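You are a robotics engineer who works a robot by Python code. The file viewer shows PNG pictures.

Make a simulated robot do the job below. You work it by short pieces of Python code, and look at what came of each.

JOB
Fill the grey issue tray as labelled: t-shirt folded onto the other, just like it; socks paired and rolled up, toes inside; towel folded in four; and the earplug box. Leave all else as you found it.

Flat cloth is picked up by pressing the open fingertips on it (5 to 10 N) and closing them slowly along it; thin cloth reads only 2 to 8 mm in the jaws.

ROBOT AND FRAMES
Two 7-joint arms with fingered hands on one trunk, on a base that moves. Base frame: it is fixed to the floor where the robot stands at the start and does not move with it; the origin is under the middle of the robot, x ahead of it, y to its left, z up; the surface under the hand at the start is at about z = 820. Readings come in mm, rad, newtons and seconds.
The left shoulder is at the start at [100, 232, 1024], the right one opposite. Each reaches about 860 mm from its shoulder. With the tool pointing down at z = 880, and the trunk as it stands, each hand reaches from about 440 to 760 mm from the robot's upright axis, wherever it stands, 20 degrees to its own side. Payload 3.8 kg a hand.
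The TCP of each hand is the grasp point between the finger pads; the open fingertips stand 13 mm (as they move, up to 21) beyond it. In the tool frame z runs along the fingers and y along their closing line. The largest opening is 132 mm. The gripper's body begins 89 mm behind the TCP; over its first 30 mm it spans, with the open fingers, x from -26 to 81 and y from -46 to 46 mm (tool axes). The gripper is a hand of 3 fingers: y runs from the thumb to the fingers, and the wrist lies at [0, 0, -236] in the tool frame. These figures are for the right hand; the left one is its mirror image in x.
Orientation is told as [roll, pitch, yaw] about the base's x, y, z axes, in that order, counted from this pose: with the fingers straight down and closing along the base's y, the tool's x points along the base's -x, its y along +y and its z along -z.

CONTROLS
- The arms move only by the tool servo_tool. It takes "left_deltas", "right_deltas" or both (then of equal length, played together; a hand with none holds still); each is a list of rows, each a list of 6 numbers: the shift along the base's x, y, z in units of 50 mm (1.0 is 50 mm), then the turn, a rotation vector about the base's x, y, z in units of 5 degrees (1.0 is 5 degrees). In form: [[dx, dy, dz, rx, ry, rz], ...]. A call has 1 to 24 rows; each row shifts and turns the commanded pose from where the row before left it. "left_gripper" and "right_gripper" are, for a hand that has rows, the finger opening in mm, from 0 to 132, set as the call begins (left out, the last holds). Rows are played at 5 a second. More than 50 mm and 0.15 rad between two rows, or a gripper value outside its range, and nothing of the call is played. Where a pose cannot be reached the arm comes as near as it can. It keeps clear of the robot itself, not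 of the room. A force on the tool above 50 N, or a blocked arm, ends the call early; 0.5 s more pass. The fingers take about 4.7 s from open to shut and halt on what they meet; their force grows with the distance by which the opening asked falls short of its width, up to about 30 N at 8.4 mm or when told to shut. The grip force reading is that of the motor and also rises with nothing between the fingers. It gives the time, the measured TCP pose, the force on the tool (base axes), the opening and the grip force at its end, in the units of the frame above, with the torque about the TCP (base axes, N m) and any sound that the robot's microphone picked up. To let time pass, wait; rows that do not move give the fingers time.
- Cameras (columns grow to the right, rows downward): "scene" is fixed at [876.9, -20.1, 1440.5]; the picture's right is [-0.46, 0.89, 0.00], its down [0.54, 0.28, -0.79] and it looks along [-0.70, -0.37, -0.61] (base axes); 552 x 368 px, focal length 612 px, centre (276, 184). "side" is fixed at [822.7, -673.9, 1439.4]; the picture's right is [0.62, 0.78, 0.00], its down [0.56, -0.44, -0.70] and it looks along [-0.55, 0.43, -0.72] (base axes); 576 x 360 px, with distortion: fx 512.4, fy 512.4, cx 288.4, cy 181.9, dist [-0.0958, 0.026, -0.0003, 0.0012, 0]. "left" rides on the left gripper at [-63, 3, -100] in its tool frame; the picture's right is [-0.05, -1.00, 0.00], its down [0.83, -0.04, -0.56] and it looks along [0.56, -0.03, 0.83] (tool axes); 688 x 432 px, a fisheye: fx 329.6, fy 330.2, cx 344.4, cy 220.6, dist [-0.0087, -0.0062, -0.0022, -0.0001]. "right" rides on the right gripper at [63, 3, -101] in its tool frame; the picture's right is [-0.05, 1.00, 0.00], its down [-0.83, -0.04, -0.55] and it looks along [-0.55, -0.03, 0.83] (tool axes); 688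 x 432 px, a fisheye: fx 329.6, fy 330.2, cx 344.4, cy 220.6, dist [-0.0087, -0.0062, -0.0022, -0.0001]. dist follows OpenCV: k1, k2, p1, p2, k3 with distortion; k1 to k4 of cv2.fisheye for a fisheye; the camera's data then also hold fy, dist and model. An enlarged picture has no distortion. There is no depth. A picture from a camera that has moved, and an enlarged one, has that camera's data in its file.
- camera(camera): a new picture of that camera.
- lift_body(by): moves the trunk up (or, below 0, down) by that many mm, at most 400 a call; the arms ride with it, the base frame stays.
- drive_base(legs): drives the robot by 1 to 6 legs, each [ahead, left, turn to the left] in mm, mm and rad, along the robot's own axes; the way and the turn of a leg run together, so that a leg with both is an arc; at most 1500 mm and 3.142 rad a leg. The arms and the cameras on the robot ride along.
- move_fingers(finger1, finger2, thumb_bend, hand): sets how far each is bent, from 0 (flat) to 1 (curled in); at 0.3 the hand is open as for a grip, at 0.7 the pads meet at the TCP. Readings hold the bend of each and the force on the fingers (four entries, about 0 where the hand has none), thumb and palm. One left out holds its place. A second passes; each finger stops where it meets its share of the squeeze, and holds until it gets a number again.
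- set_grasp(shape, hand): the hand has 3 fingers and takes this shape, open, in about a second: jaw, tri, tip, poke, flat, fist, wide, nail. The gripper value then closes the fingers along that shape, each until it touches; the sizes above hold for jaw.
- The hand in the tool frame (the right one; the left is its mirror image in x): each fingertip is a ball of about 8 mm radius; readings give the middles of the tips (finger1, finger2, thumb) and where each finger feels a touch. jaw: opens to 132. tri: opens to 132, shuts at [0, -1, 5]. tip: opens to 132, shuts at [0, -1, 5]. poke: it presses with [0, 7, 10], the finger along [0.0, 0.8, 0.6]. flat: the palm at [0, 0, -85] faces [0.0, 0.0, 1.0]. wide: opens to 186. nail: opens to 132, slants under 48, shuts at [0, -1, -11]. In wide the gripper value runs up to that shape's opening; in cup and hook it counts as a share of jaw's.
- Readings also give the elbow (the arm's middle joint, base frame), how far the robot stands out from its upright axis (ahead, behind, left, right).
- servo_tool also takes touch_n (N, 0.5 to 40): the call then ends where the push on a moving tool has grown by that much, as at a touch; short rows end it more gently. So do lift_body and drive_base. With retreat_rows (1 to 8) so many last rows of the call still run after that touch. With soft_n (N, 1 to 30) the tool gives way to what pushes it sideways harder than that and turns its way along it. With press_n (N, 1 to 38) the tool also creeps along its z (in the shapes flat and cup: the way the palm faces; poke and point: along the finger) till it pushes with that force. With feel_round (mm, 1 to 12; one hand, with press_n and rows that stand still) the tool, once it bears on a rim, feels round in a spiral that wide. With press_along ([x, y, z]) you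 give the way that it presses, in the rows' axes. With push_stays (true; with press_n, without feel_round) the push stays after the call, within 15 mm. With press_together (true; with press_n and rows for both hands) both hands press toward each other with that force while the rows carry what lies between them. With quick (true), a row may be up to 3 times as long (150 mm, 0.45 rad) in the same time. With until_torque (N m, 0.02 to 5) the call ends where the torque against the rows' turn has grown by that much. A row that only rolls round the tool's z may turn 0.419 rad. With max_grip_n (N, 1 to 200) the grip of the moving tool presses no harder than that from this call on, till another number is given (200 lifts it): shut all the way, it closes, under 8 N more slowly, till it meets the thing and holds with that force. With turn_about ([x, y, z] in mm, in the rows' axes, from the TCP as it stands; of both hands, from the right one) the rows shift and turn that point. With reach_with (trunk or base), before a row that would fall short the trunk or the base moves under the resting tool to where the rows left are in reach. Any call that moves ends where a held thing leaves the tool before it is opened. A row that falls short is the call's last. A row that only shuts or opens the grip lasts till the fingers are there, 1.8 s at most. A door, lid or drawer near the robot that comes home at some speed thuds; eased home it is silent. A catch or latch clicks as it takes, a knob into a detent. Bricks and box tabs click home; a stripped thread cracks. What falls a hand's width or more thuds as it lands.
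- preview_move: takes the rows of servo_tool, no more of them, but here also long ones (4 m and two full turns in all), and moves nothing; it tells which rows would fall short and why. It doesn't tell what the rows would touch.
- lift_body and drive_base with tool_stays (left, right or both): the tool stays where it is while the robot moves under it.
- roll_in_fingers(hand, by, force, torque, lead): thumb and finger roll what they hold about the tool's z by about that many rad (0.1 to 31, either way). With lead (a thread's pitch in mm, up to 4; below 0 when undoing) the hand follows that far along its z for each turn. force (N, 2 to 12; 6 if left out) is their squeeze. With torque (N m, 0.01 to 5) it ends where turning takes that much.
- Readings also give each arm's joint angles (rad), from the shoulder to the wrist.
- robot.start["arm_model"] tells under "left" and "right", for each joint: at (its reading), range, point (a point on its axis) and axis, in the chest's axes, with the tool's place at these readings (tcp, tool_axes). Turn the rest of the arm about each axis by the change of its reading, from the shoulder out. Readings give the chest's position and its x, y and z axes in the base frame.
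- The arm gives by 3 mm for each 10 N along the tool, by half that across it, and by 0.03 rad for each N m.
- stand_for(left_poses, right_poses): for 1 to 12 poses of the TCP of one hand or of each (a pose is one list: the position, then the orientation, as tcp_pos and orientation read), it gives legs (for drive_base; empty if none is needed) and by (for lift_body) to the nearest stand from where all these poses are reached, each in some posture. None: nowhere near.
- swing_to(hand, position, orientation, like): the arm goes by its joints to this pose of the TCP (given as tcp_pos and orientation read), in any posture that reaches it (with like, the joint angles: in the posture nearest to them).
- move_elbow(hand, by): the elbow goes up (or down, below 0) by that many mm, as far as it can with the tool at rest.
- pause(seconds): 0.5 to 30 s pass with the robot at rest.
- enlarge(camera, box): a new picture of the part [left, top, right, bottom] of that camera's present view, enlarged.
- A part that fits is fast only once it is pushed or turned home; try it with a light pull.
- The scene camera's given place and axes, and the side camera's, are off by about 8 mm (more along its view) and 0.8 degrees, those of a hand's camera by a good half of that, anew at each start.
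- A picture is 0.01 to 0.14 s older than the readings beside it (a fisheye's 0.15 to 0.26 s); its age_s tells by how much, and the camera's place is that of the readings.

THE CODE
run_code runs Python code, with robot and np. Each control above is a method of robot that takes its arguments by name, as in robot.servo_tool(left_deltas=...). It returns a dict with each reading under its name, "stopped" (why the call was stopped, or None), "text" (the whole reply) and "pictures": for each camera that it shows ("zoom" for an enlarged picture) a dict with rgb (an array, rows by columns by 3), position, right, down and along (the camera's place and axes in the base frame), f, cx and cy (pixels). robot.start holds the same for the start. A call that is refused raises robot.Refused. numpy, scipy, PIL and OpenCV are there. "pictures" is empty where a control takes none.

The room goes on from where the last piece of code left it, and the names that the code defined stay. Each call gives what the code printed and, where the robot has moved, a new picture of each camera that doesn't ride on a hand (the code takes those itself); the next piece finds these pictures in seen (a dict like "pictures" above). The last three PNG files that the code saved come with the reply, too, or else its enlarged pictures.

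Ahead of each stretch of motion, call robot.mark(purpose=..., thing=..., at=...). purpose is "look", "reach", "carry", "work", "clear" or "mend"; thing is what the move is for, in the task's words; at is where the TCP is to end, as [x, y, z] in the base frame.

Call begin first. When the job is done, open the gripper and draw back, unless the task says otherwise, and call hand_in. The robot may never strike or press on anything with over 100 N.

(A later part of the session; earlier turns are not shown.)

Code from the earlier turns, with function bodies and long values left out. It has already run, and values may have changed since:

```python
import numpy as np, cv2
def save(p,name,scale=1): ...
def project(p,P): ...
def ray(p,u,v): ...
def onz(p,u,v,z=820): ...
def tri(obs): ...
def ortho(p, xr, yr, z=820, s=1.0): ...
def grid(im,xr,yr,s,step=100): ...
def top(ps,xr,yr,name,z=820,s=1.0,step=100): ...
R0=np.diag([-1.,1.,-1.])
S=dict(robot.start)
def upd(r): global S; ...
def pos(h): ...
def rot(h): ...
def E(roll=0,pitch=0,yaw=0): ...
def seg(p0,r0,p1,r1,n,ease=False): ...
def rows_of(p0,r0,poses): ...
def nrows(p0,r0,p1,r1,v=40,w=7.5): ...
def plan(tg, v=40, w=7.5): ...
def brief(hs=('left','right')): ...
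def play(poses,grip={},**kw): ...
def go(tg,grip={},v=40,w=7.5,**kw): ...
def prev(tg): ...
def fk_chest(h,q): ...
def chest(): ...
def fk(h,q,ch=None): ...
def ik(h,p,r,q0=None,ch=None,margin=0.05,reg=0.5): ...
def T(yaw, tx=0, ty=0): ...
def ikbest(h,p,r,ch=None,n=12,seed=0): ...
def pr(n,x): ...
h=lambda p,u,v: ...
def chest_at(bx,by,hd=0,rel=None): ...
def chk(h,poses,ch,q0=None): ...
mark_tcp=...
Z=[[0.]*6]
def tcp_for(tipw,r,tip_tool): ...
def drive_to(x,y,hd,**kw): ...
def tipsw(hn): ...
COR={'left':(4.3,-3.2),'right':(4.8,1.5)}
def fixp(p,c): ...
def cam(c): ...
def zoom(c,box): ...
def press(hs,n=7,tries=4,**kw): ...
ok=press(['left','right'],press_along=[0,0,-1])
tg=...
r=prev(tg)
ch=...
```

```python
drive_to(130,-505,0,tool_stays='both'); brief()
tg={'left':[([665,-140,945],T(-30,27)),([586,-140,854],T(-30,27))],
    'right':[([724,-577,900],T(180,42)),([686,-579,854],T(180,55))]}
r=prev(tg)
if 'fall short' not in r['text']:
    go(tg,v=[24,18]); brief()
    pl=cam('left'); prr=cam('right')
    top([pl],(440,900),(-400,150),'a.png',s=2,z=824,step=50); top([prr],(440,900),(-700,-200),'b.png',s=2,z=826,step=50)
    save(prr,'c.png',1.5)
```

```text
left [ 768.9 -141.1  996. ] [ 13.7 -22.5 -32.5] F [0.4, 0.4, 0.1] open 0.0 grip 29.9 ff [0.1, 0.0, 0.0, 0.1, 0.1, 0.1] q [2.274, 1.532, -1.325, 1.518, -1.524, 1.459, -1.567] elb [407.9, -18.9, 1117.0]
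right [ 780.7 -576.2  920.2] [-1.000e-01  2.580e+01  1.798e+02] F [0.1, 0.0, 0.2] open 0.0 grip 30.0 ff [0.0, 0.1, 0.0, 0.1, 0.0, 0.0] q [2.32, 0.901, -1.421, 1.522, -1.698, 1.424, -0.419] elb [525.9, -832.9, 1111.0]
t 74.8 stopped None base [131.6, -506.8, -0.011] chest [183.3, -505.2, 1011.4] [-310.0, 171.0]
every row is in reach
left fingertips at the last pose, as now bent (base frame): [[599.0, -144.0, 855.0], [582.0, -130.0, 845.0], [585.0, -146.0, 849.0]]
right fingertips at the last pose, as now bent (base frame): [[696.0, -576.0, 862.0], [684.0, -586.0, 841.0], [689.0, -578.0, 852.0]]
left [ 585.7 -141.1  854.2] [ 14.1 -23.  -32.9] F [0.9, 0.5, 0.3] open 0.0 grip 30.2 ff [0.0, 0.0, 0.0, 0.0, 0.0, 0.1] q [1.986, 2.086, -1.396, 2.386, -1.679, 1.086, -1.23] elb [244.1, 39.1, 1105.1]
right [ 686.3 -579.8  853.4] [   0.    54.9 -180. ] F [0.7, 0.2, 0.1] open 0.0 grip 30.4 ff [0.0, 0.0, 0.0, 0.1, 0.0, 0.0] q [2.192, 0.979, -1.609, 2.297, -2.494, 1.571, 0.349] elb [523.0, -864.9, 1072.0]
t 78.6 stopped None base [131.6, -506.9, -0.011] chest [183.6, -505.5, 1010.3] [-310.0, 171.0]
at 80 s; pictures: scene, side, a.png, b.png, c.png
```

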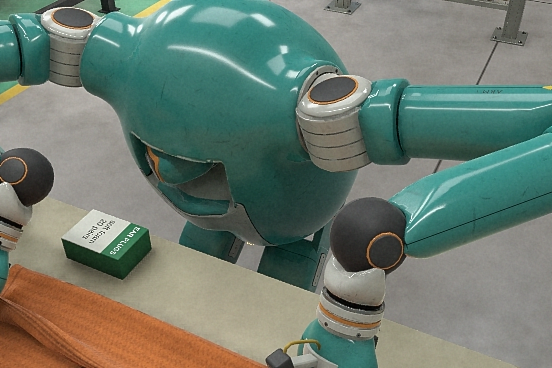

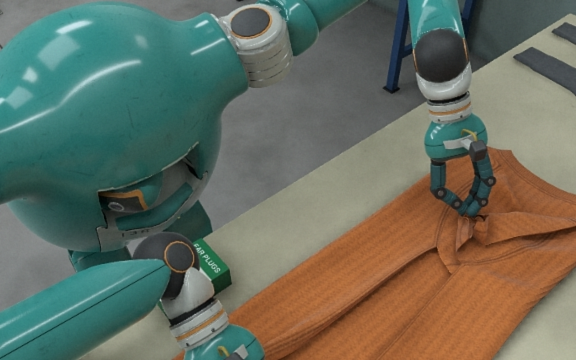

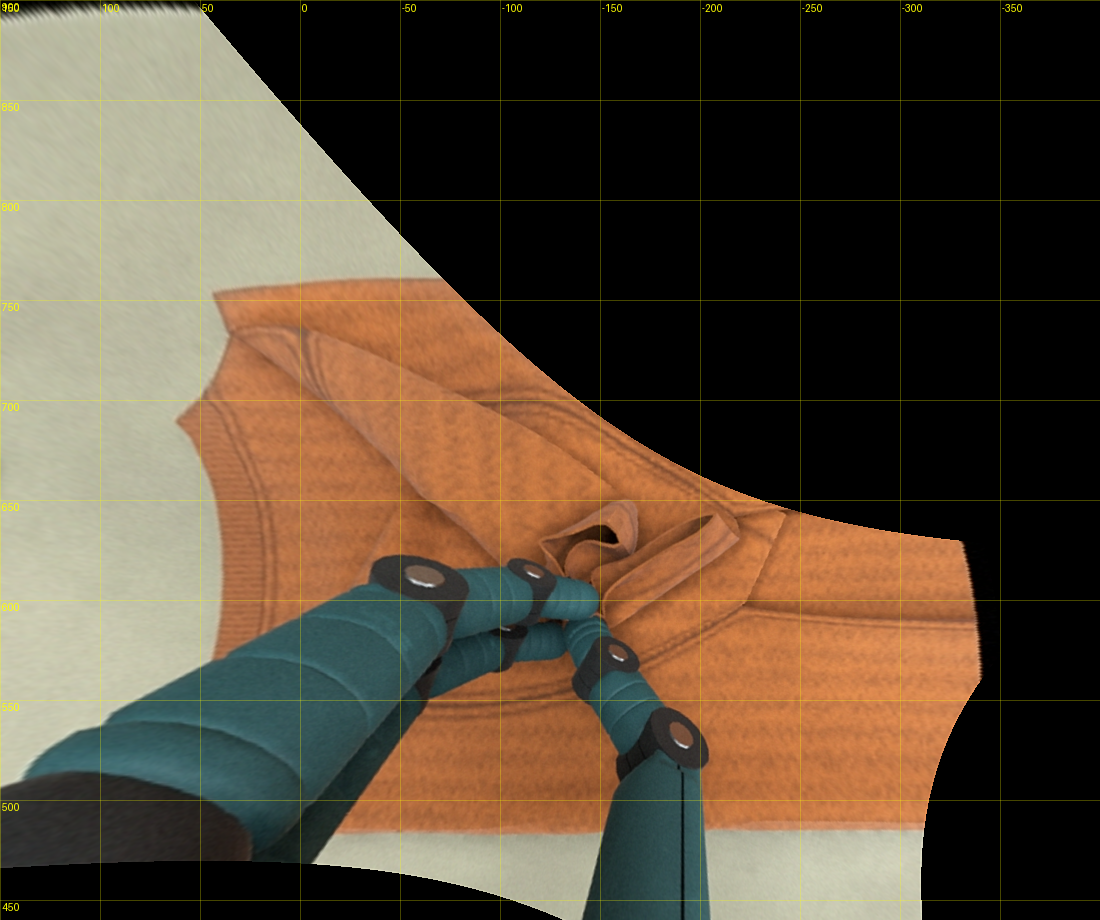

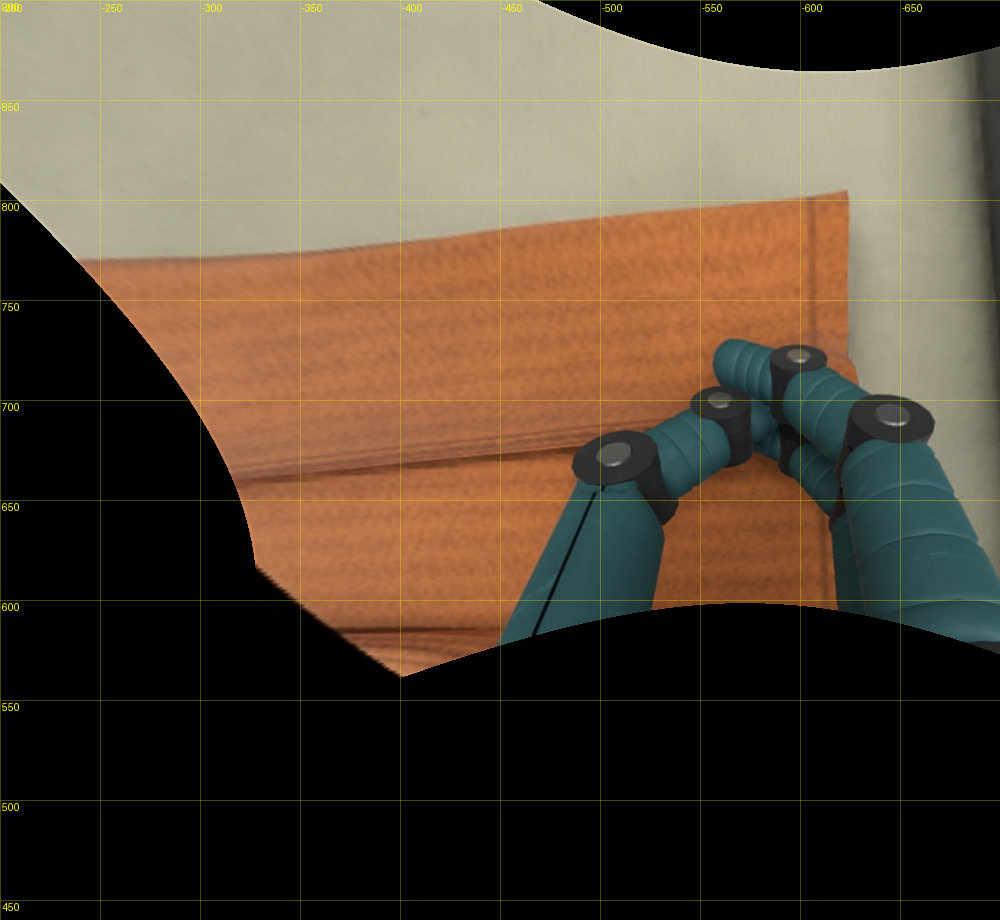

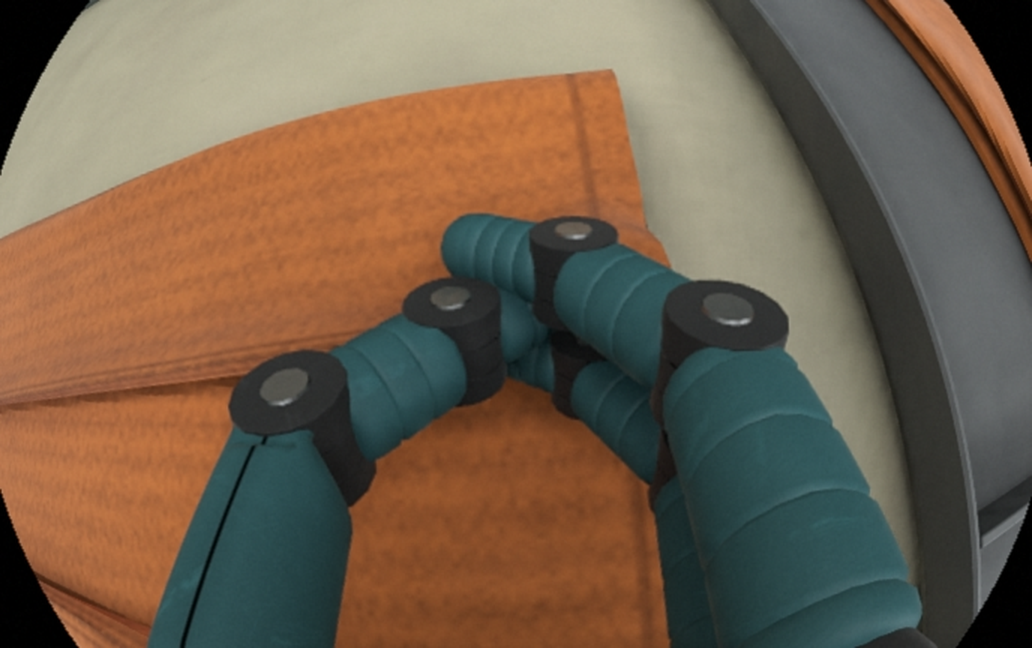

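```python
go({'right':[([654,-580,852],T(180,52))]},v=10)
robot.mark(purpose='clear',thing='t-shirt',at=[640,-130,940])
upd(robot.servo_tool(left_deltas=Z*5,right_deltas=Z*5,left_gripper=36,right_gripper=36))
go({'left':[([580,-140,885],T(-30,22)),([670,-150,950],T(-30,0))],'right':[([632,-581,882],T(180,45)),([600,-610,950],T(180,15))]},v=[15,30]); brief()
pl=cam('left'); prr=cam('right'); ps=cam('side')
top([pl],(440,900),(-400,150),'a.png',s=2,z=824,step=50); top([prr],(440,900),(-700,-200),'b.png',s=2,z=826,step=50)
za=robot.enlarge(camera='side',box=[420,140,576,330])['pictures']['zoom']; save(za,'c.png',2)
```

```text
left [ 670.  -149.8  949.9] [ -0.1  -0.1 -30.1] F [0.4, 0.6, 0.0] open 36.1 grip 0.1 ff [0.0, 0.1, 0.1, 0.0, 0.1, 0.0] q [2.227, 1.522, -1.323, 1.548, -1.302, 1.801, -1.529] elb [411.9, -18.9, 1109.9]
right [ 599.4 -609.9  950.1] [ 1.000e-01  1.470e+01 -1.796e+02] F [0.1, 0.2, 0.3] open 35.0 grip 0.0 ff [0.0, 0.1, 0.0, 0.0, 0.0, 0.0] q [2.388, 1.152, -1.278, 2.061, -1.379, 1.628, -0.127] elb [483.0, -901.0, 1139.9]
t 87.8 stopped None base [131.6, -506.9, -0.011] chest [183.2, -505.5, 1011.7] [-310.0, 171.0]
at 88 s; pictures: scene, side, a.png, b.png, c.png
```

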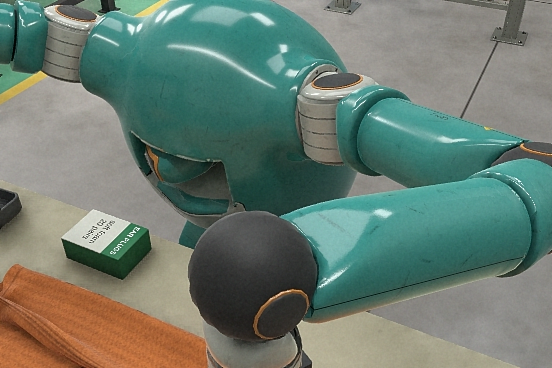

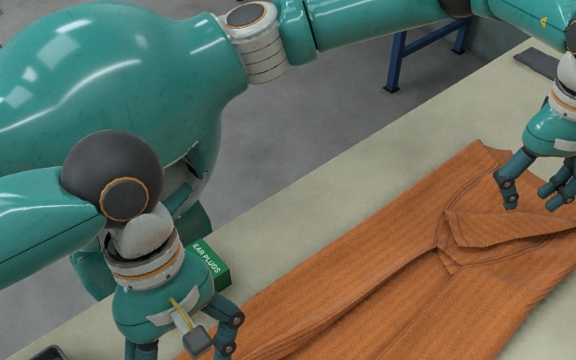

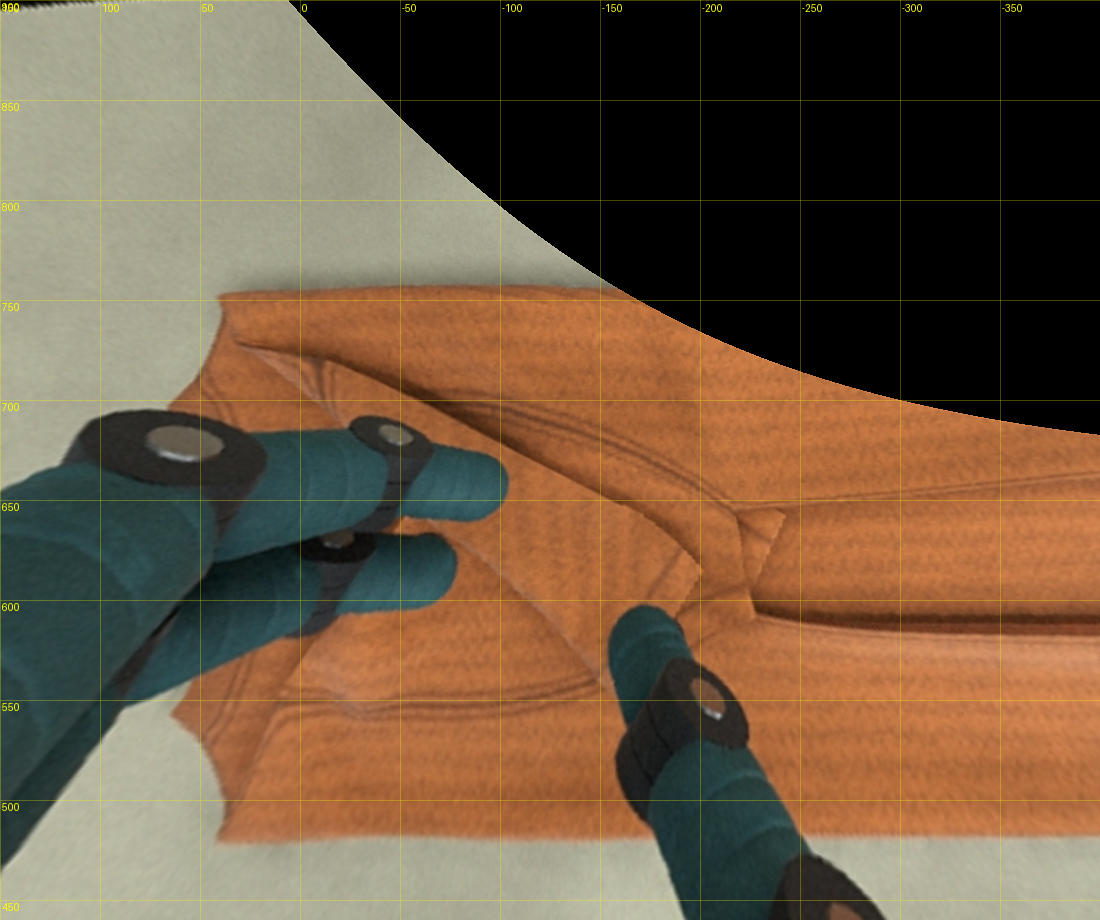

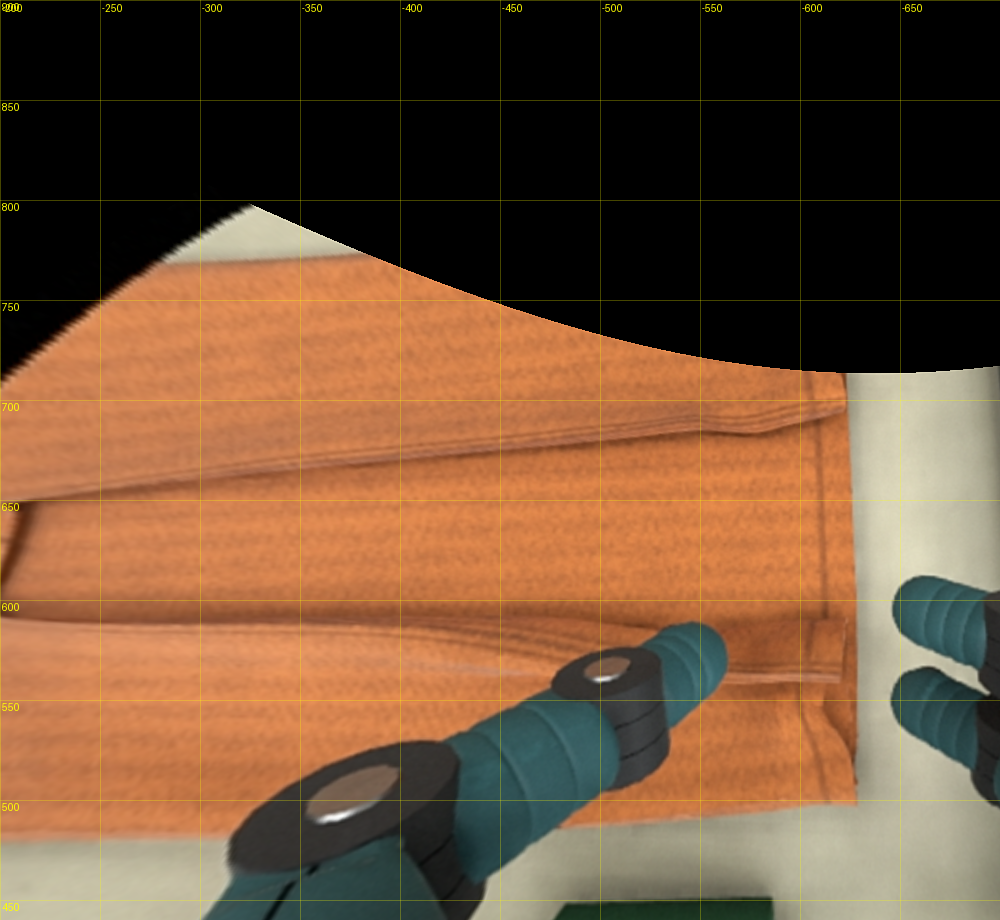

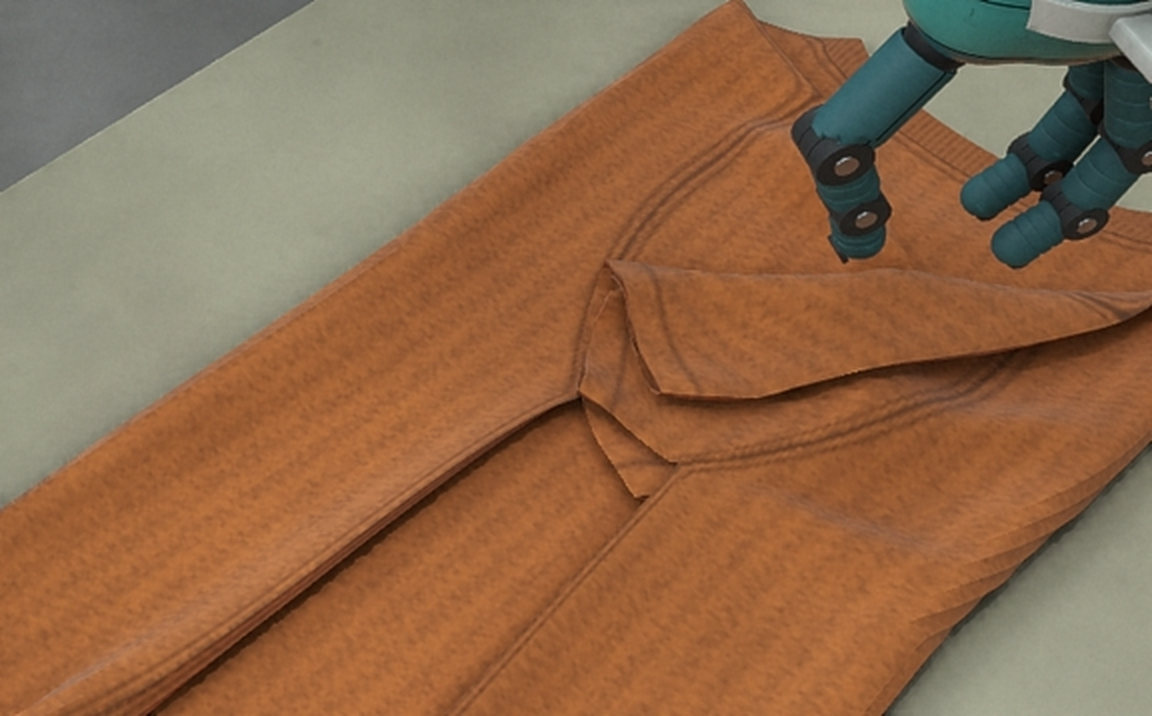

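```python
tg={'left':[([720,-380,930],T(-12,4)),([762,-585,885],T(0,7))],'right':[([560,-600,920],T(180,7)),([522,-591,888],T(180,0))]}
r=prev(tg)
if 'fall short' not in r['text']:
    robot.mark(purpose='reach',thing='t-shirt hem',at=[762,-585,885])
    go(tg,grip={'left':40,'right':40},v=40); brief()
    pl=cam('left'); prr=cam('right')
    mark_tcp(pl,'left',(620,880),(-700,-440),'a.png',z=825); mark_tcp(prr,'right',(400,660),(-700,-440),'b.png',z=828)
```

```text
every row is in reach
left fingertips at the last pose, as now bent (base frame): [[775.0, -558.0, 881.0], [751.0, -559.0, 878.0], [763.0, -612.0, 881.0]]
right fingertips at the last pose, as now bent (base frame): [[535.0, -617.0, 882.0], [511.0, -618.0, 882.0], [523.0, -564.0, 884.0]]
left [ 762.  -585.3  885.1] [ 0.3 -6.8  0. ] F [-0.1, 0.3, 0.0] open 39.7 grip 0.0 ff [0.0, 0.0, 0.0, 0.0, 0.0, 0.0] q [2.37, 0.314, -1.433, 0.723, -1.438, 1.59, -0.648] elb [534.0, -367.1, 1086.9]
right [ 522.3 -591.6  888.3] [  0.    0.4 179.9] F [-0.2, 0.2, 0.0] open 38.2 grip 0.0 ff [0.1, 0.0, 0.0, 0.0, 0.1, 0.0] q [2.311, 1.096, -1.312, 2.169, -1.229, 1.559, 0.019] elb [498.1, -890.0, 1118.0]
t 90.7 stopped None base [131.6, -506.9, -0.011] chest [183.2, -505.4, 1010.8] [-310.0, 171.0]
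at 91 s; pictures: scene, side, a.png, b.png
```

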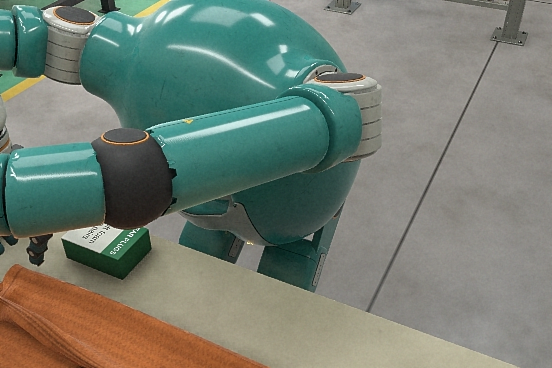

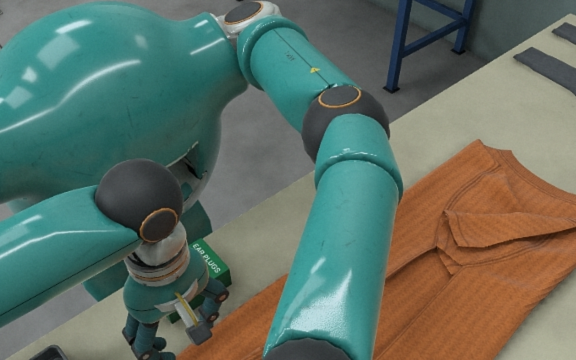

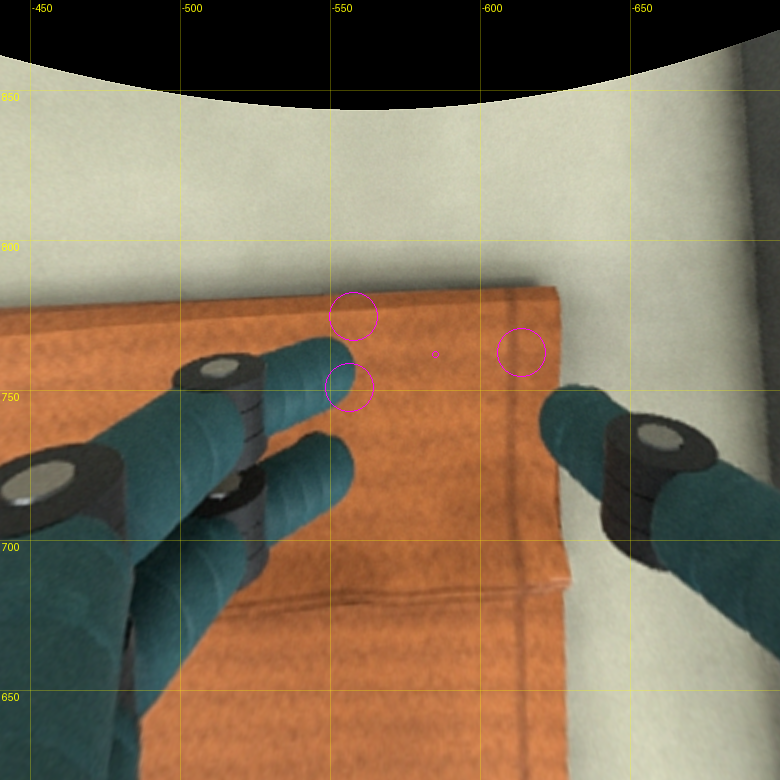

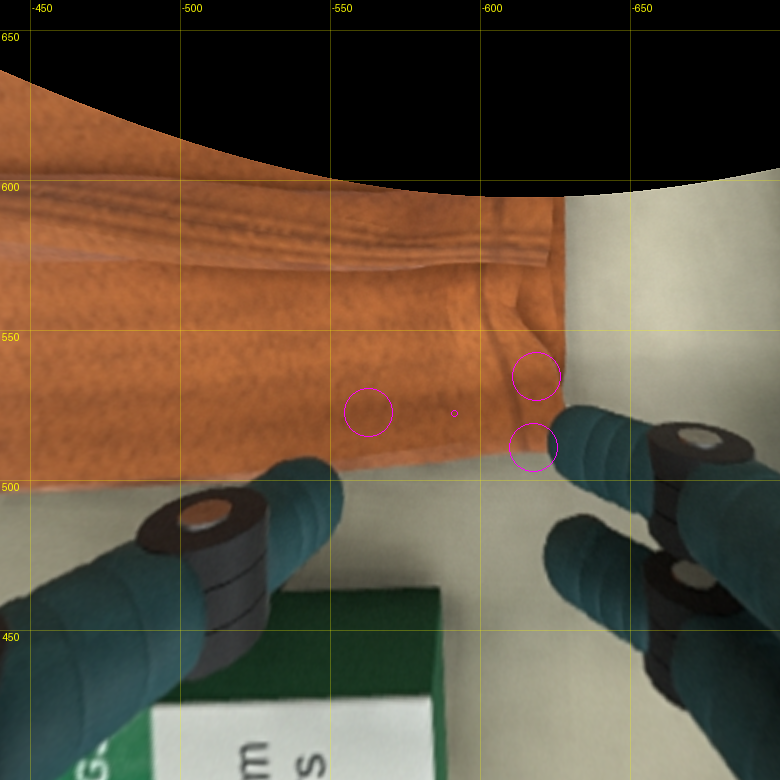

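```python
go({'left':[([757,-587,841],T(0,4))],'right':[([533,-587,845],T(180,0))]},v=16)
ok=press(['left','right'],press_along=[0,0,-1]); brief()
if ok:
    sh=[[0,18/7/50,0,0,0,0]]*7+Z*3
    upd(robot.servo_tool(left_deltas=sh,right_deltas=sh,press_n=7,press_along=[0,0,-1],left_gripper=0,right_gripper=0)); brief()
    print(S['left_fingertips'],S['right_fingertips'])
    robot.mark(purpose='work',thing='t-shirt (fold hem to the shoulders)',at=[738,-24,860])
    go({'left':[([756,-520,905],T(0,5))],'right':[([532,-520,907],T(180,0))]},v=16); brief()
    save(cam('left'),'a.png',1.5); save(cam('right'),'b.png',1.5)
    save(robot.enlarge(camera='scene',box=[0,170,200,368])['pictures']['zoom'],'c.png',2)
```

```text
left [ 756.7 -586.5  833.1] [ 0.2 -4.4 -0.1] F [1.1, 0.9, 7.6] open 39.6 grip 0.0 ff [0.0, 0.1, 0.0, 0.1, 0.0, 0.0] q [2.288, 0.298, -1.447, 0.738, -1.447, 1.541, -0.639] elb [539.0, -365.9, 1059.0]
right [ 533.1 -587.1  837.3] [4.000e-01 1.000e-01 1.799e+02] F [-0.1, -0.6, 4.9] open 33.8 grip 2.9 ff [0.0, 0.1, 0.0, 0.0, 0.0, 0.0] q [2.213, 1.051, -1.37, 2.162, -1.36, 1.503, 0.023] elb [510.9, -883.1, 1089.0]
t 94.1 stopped None base [131.6, -506.9, -0.011] chest [182.7, -505.2, 1010.8] [-310.0, 171.0]
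left [ 756.7 -568.9  833. ] [-0.1 -4.4  0. ] F [0.0, -0.1, 6.3] open 0.7 grip 30.0 ff [0.0, 0.1, 0.1, 0.2, 0.0, 0.0] q [2.276, 0.375, -1.445, 0.846, -1.447, 1.532, -0.607] elb [544.9, -340.9, 1061.0]
right [ 532.9 -568.9  836.6] [2.000e-01 1.000e-01 1.798e+02] F [0.4, -0.9, 7.0] open 12.4 grip 29.5 ff [0.0, 0.1, 0.1, 0.0, 0.0, 0.0] q [2.218, 0.993, -1.368, 2.133, -1.365, 1.503, 0.052] elb [519.0, -866.0, 1087.9]
t 96.7 stopped None base [131.6, -506.9, -0.011] chest [182.7, -505.3, 1010.9] [-310.0, 171.0]
[[-11.2, 4.2, 5.1], [10.9, 4.2, 4.3], [-0.5, -13.7, 6.2]] [[11.9, 9.4, 3.0], [-12.2, 10.4, 3.2], [0.2, -7.9, 1.7]]
left [ 756.1 -519.7  902.1] [ 0.2 -4.7  0. ] F [0.6, 0.5, 0.2] open 0.6 grip 29.9 ff [0.1, 0.1, 0.1, 0.1, 0.0, 0.1] q [2.349, 0.543, -1.407, 0.981, -1.408, 1.632, -0.613] elb [544.0, -293.9, 1098.9]
right [ 532.1 -519.5  903.4] [   0.    -0.2 -179.8] F [0.2, 0.3, 0.1] open 11.5 grip 30.1 ff [0.0, 0.0, 0.0, 0.0, 0.0, 0.0] q [2.346, 0.859, -1.286, 1.97, -1.227, 1.602, 0.072] elb [527.1, -818.0, 1120.0]
t 98.7 stopped None base [131.6, -506.8, -0.011] chest [183.4, -505.2, 1010.9] [-310.0, 171.0]
at 99 s; pictures: scene, side, a.png, b.png, c.png
```

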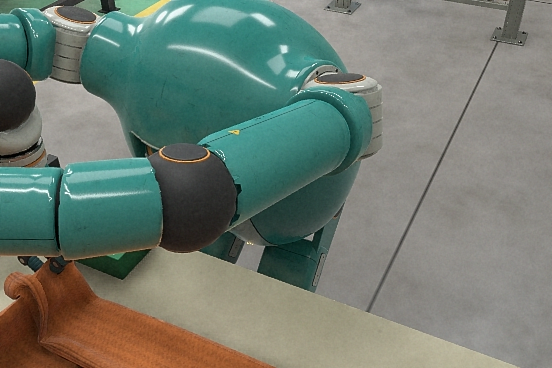

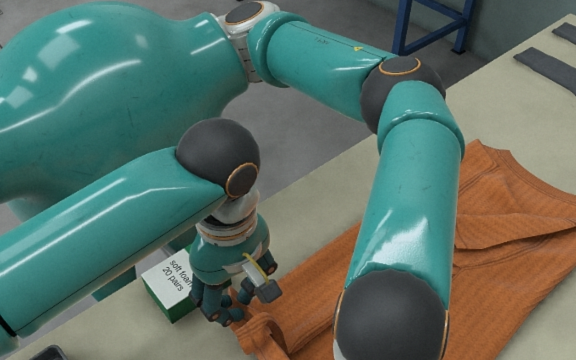

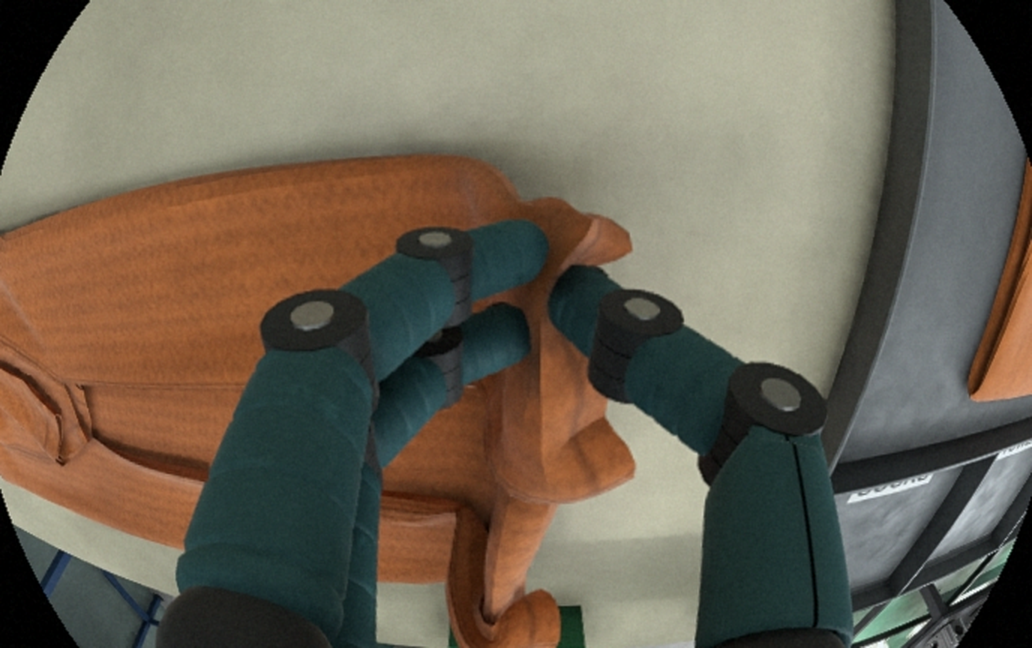

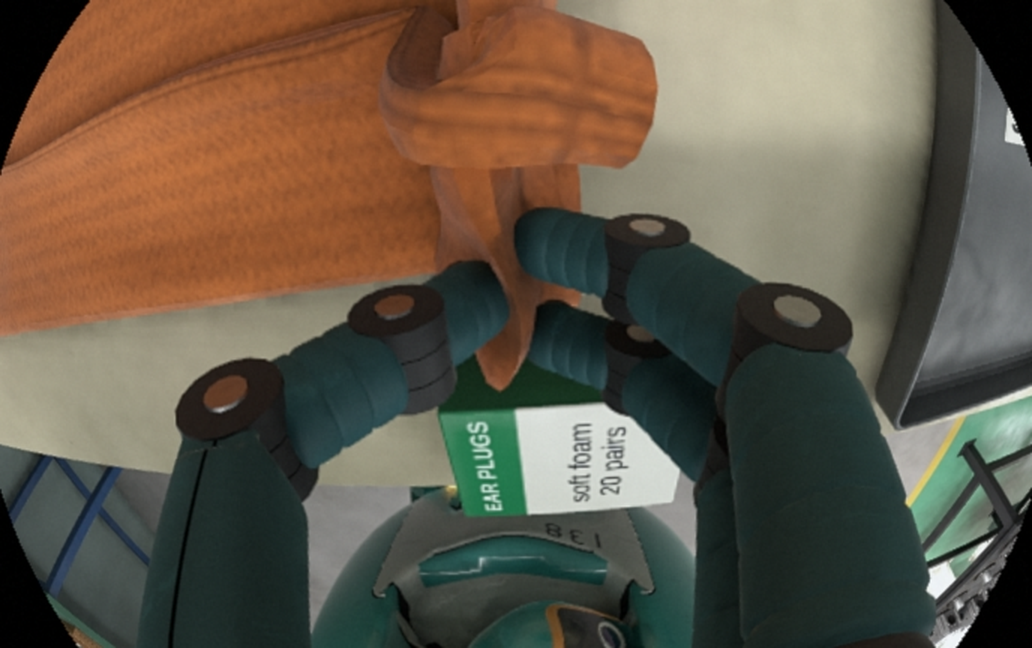

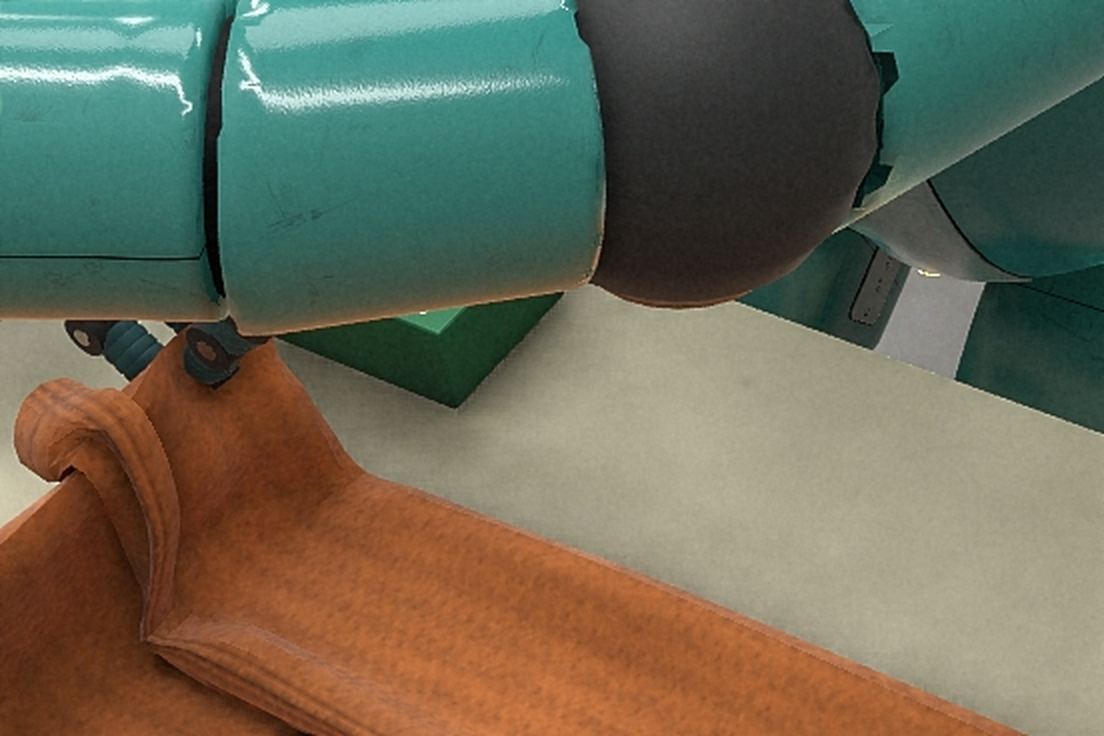

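```python
apexL=([745,-290,1085],T(0,15,5)); apexR=([521,-290,1087],T(180,0,20))
r=prev({'left':[apexL],'right':[apexR]})
for st in [(150,-130,0),(160,-160,0),(160,-160,-8)]:
    ch=chest_at(*st); print(st)
    chk('left',[apexL,([745,-290,1085],T(0,15,-12)),([740,-150,975],T(0,8,-15)),([734,-24,862],T(0,0,-25))],ch)
    chk('right',[apexR,([516,-150,977],T(180,0,-5)),([510,-24,864],T(180,0,-25))],ch)
```

```text
every row is in reach
left fingertips at the last pose, as now bent (base frame): [[758.0, -286.0, 1084.0], [735.0, -285.0, 1079.0], [746.0, -303.0, 1080.0]]
right fingertips at the last pose, as now bent (base frame): [[533.0, -298.0, 1081.0], [509.0, -298.0, 1081.0], [522.0, -283.0, 1089.0]]
(150, -130, 0)
left [ 745 -290 1085] [ 2.74 -0.01 -1.12  0.19 -1.75  1.79 -0.81] 17.7 0.102 elbow [ 459.  -99. 1170.]
left [ 745 -290 1085] [ 2.73  0.03 -1.01  0.08 -1.66  1.71 -0.86] 0.1 0.0 elbow [ 464.  -89. 1175.]
left [ 740 -150  975] [ 2.48  0.16 -0.06  0.08 -2.58  1.93 -1.11] 41.5 0.233 elbow [ 525.  -21. 1141.]
left [734 -24 862] [ 2.18  0.43 -0.66  0.08 -1.78  1.96 -1.42] 59.6 0.327 elbow [ 570.   68. 1057.]
right [ 521 -290 1087] [ 2.42  1.49 -0.95  1.96 -0.78  1.74 -0.27] 0.0 0.0 elbow [ 425. -604. 1149.]
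right [ 516 -150  977] [ 2.54  0.84 -1.26  1.94 -1.03  1.73  0.13] 0.0 0.0 elbow [ 528. -426. 1176.]
right [510 -24 864] [ 2.52  0.18 -1.51  1.4  -1.14  1.82  0.14] 0.0 0.0 elbow [ 524. -220. 1121.]
(160, -160, 0)
left [ 745 -290 1085] [ 2.73  0.02 -1.06  0.19 -1.81  1.87 -0.84] 7.1 0.04 elbow [ 472. -122. 1174.]
left [ 745 -290 1085] [ 2.71  0.04 -0.32  0.08 -2.35  1.81 -0.9 ] 9.9 0.058 elbow [ 477. -104. 1189.]
left [ 740 -150  975] [ 2.48  0.24 -0.85  0.08 -1.77  1.96 -1.13] 50.7 0.278 elbow [ 540.  -47. 1134.]
left [734 -24 862] [ 2.22  0.49 -2.52  0.08  0.05  1.95 -1.53] 65.3 0.352 elbow [ 584.   63. 1031.]
right [ 521 -290 1087] [ 2.43  1.41 -0.94  1.99 -0.79  1.7  -0.17] 0.0 0.0 elbow [ 452. -617. 1155.]
right [ 516 -150  977] [ 2.56  0.75 -1.27  1.89 -1.03  1.72  0.17] 0.0 0.0 elbow [ 541. -426. 1180.]
right [510 -24 864] [ 2.54  0.08 -1.5   1.28 -1.13  1.84  0.12] 0.0 0.0 elbow [ 518. -221. 1117.]
(160, -160, -8)
left [ 745 -290 1085] [ 2.7   0.34 -1.42  0.61 -1.43  1.88 -0.59] 0.0 0.0 elbow [ 531.  -83. 1193.]
left [ 745 -290 1085] [ 2.6   0.62 -1.28  1.03 -1.37  1.66 -0.39] 0.0 0.0 elbow [ 566.    5. 1187.]
left [ 740 -150  975] [ 2.32  1.1  -1.27  1.6  -1.29  1.51 -0.37] 0.0 0.0 elbow [ 577.  169. 1124.]
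left [734 -24 862] [ 1.97  1.48 -1.28  1.74 -1.11  1.25 -0.75] 0.0 0.0 elbow [ 519.  283. 1070.]
right [ 521 -290 1087] [ 2.42  1.21 -0.93  1.89 -0.85  1.71 -0.22] 0.0 0.0 elbow [ 434. -613. 1157.]
right [ 516 -150  977] [ 2.57  0.59 -1.25  1.76 -1.07  1.73  0.07] 0.0 0.0 elbow [ 511. -426. 1177.]
right [510 -24 864] [ 2.59 -0.1  -1.48  1.1  -1.17  1.86 -0.01] 0.0 0.0 elbow [ 479. -220. 1109.]
at 99 s; pictures: scene, side
```

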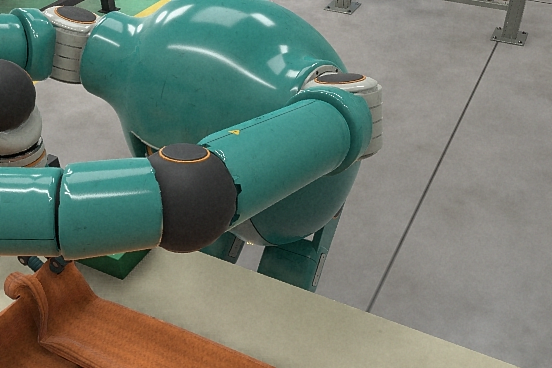

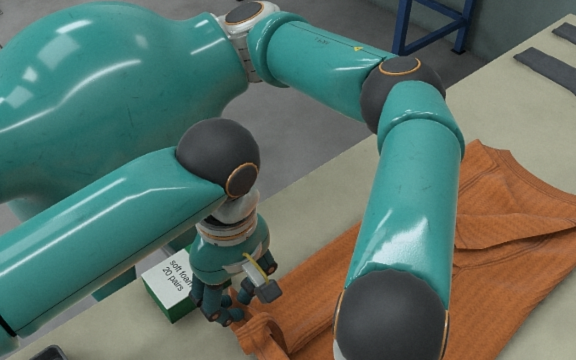

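```python
tg={'left':[([751,-420,1010],T(0,13,0)),([745,-280,1088],T(0,21,-5))],'right':[([527,-420,1012],T(180,0,10)),([521,-280,1090],T(180,0,15))]}
r=prev(tg)
if 'fall short' not in r['text']:
    go(tg,v=28); brief()
    save(cam('side'),'a.png',2)
    drive_to(155,-170,0,tool_stays='both'); brief()
    tg={'left':[([740,-150,985],T(0,8,-12)),([734,-24,866],T(0,0,-22))],'right':[([516,-150,987],T(180,0,-5)),([510,-24,868],T(180,0,-22))]}
    r=prev(tg)
    save(cam('left'),'b.png',1.5)
```

```text
every row is in reach
left fingertips at the last pose, as now bent (base frame): [[758.0, -276.0, 1087.0], [736.0, -276.0, 1080.0], [746.0, -293.0, 1085.0]]
right fingertips at the last pose, as now bent (base frame): [[533.0, -288.0, 1085.0], [509.0, -288.0, 1085.0], [522.0, -272.0, 1091.0]]
left [ 744.8 -280.8 1088.5] [ -5.2 -21.1   0.8] F [0.0, 0.5, 0.6] open 0.6 grip 29.7 ff [0.0, 0.0, 0.1, 0.0, 0.0, 0.0] q [2.499, 1.244, -1.272, 1.386, -1.407, 1.714, -0.833] elb [459.1, -91.9, 1164.0]
right [ 521.2 -280.5 1090.4] [ -14.9   -0.3 -180. ] F [0.6, 0.1, 0.1] open 11.0 grip 30.4 ff [0.0, 0.0, 0.0, 0.1, 0.1, 0.1] q [2.731, 0.258, -1.134, 0.995, -1.114, 1.682, -0.086] elb [469.9, -611.0, 1199.1]
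t 102.0 stopped None base [131.6, -506.8, -0.011] chest [183.2, -505.2, 1011.3] [-310.0, 171.0]
left [ 745.2 -277.1 1088.3] [ -5.4 -21.3   1.3] F [0.0, 0.6, -0.1] open 0.7 grip 30.1 ff [0.0, 0.0, 0.0, 0.0, 0.0, 0.1] q [2.683, 0.365, -1.314, 0.794, -1.463, 1.674, -0.538] elb [509.9, -25.1, 1191.1]
right [ 521.7 -277.4 1090. ] [-1.520e+01 -1.000e-01 -1.798e+02] F [0.5, 0.1, -0.1] open 11.0 grip 30.0 ff [0.1, 0.0, 0.1, 0.0, 0.0, 0.0] q [2.445, 1.276, -0.913, 1.923, -0.845, 1.801, -0.094] elb [474.0, -587.9, 1159.9]
t 110.5 stopped None base [151.6, -164.0, 0.007] chest [204.1, -164.8, 1011.4] [-310.0, 171.0]
every row is in reach
left fingertips at the last pose, as now bent (base frame): [[746.0, -22.0, 860.0], [722.0, -21.0, 860.0], [734.0, -37.0, 867.0]]
right fingertips at the last pose, as now bent (base frame): [[522.0, -32.0, 868.0], [498.0, -33.0, 869.0], [510.0, -17.0, 864.0]]
at 111 s; pictures: scene, side, a.png, b.png
```

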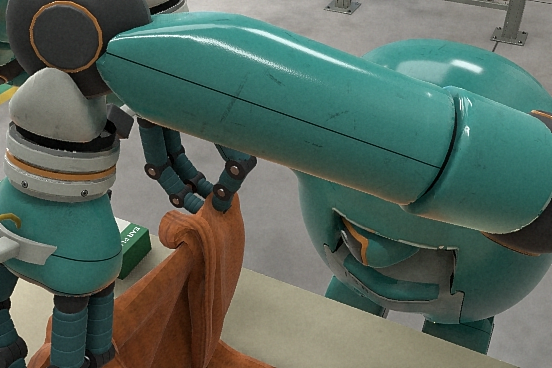

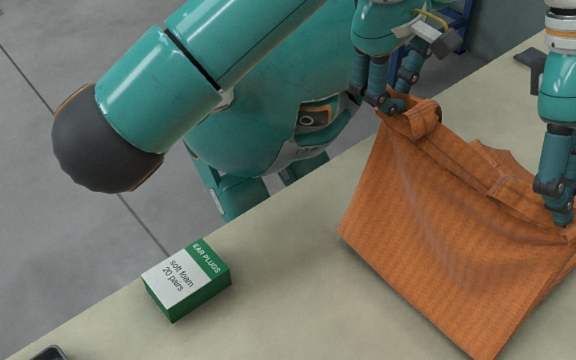

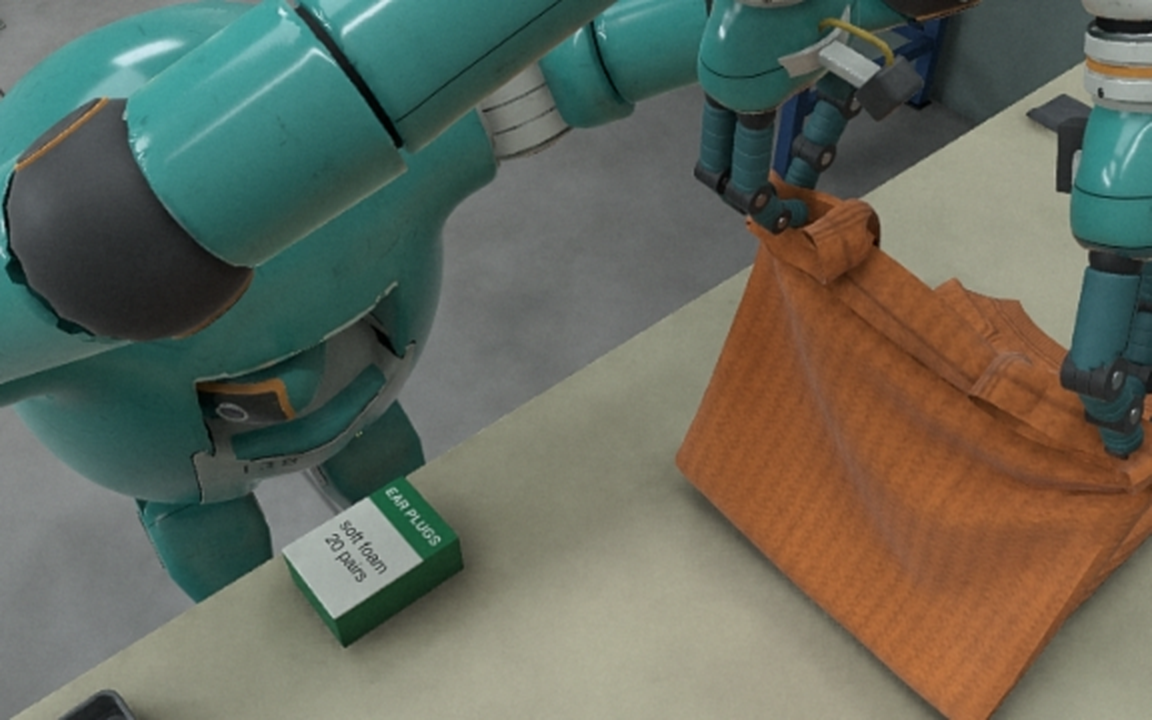

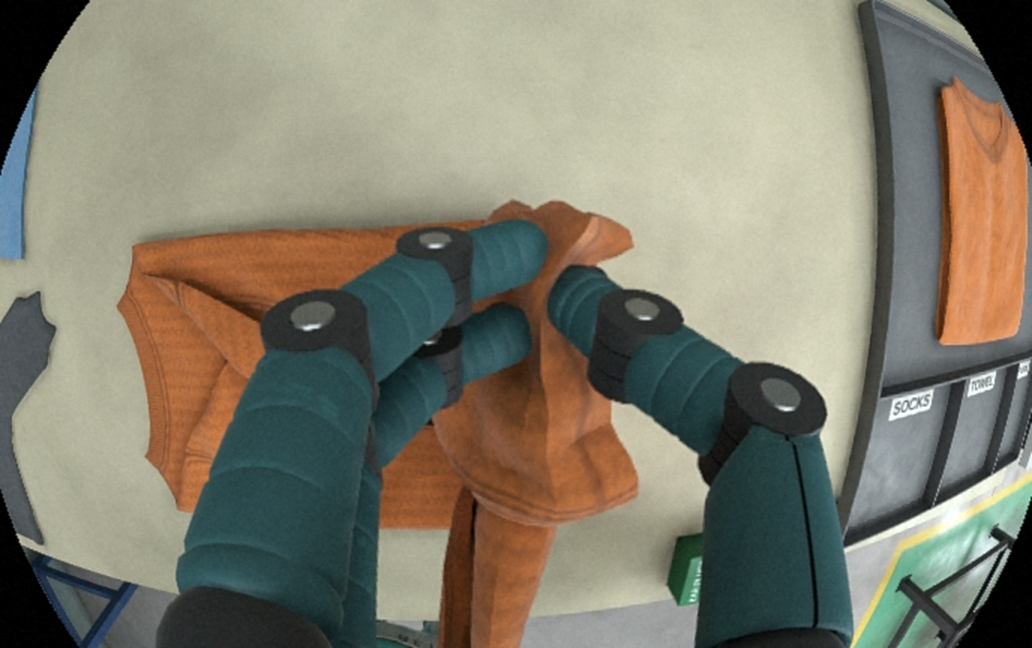

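```python
print(onz(seen['side'],339,234,826),onz(seen['side'],486,358,826))
tg={'left':[([740,-155,985],T(0,8,-12)),([734,-30,866],T(0,0,-22))],'right':[([516,-155,987],T(180,0,-5)),([510,-30,868],T(180,0,-22))]}
go(tg,v=[26,22]); brief()
pl=cam('left'); prr=cam('right'); ps=cam('side')
top([ps],(400,850),(-400,150),'a.png',s=2,z=828,step=50); top([pl],(400,850),(-400,150),'b.png',s=2,z=828,step=50); save(prr,'c.png',1.5)
```

```text
[ 488.39745947 -309.89148746  826.        ] [ 756.1210749  -299.38253065  826.        ]
left [734.4 -29.8 865.2] [-22.    0.1   0.1] F [-0.2, 0.2, 0.3] open 0.7 grip 29.7 ff [0.0, 0.0, 0.1, 0.0, 0.0, 0.0] q [1.983, 1.15, -1.159, 1.522, -1.232, 1.412, -0.747] elb [512.9, 256.1, 1045.0]
right [510.  -29.7 867.7] [ 21.9  -0.3 179.8] F [0.0, -0.3, -0.1] open 10.3 grip 30.4 ff [0.0, 0.1, 0.1, 0.1, 0.0, 0.0] q [2.539, 0.134, -1.497, 1.316, -1.134, 1.796, 0.119] elb [517.9, -237.9, 1122.1]
t 114.1 stopped None base [151.6, -163.9, 0.007] chest [204.3, -164.7, 1011.5] [-310.0, 171.0]
at 114 s; pictures: scene, side, a.png, b.png, c.png
```

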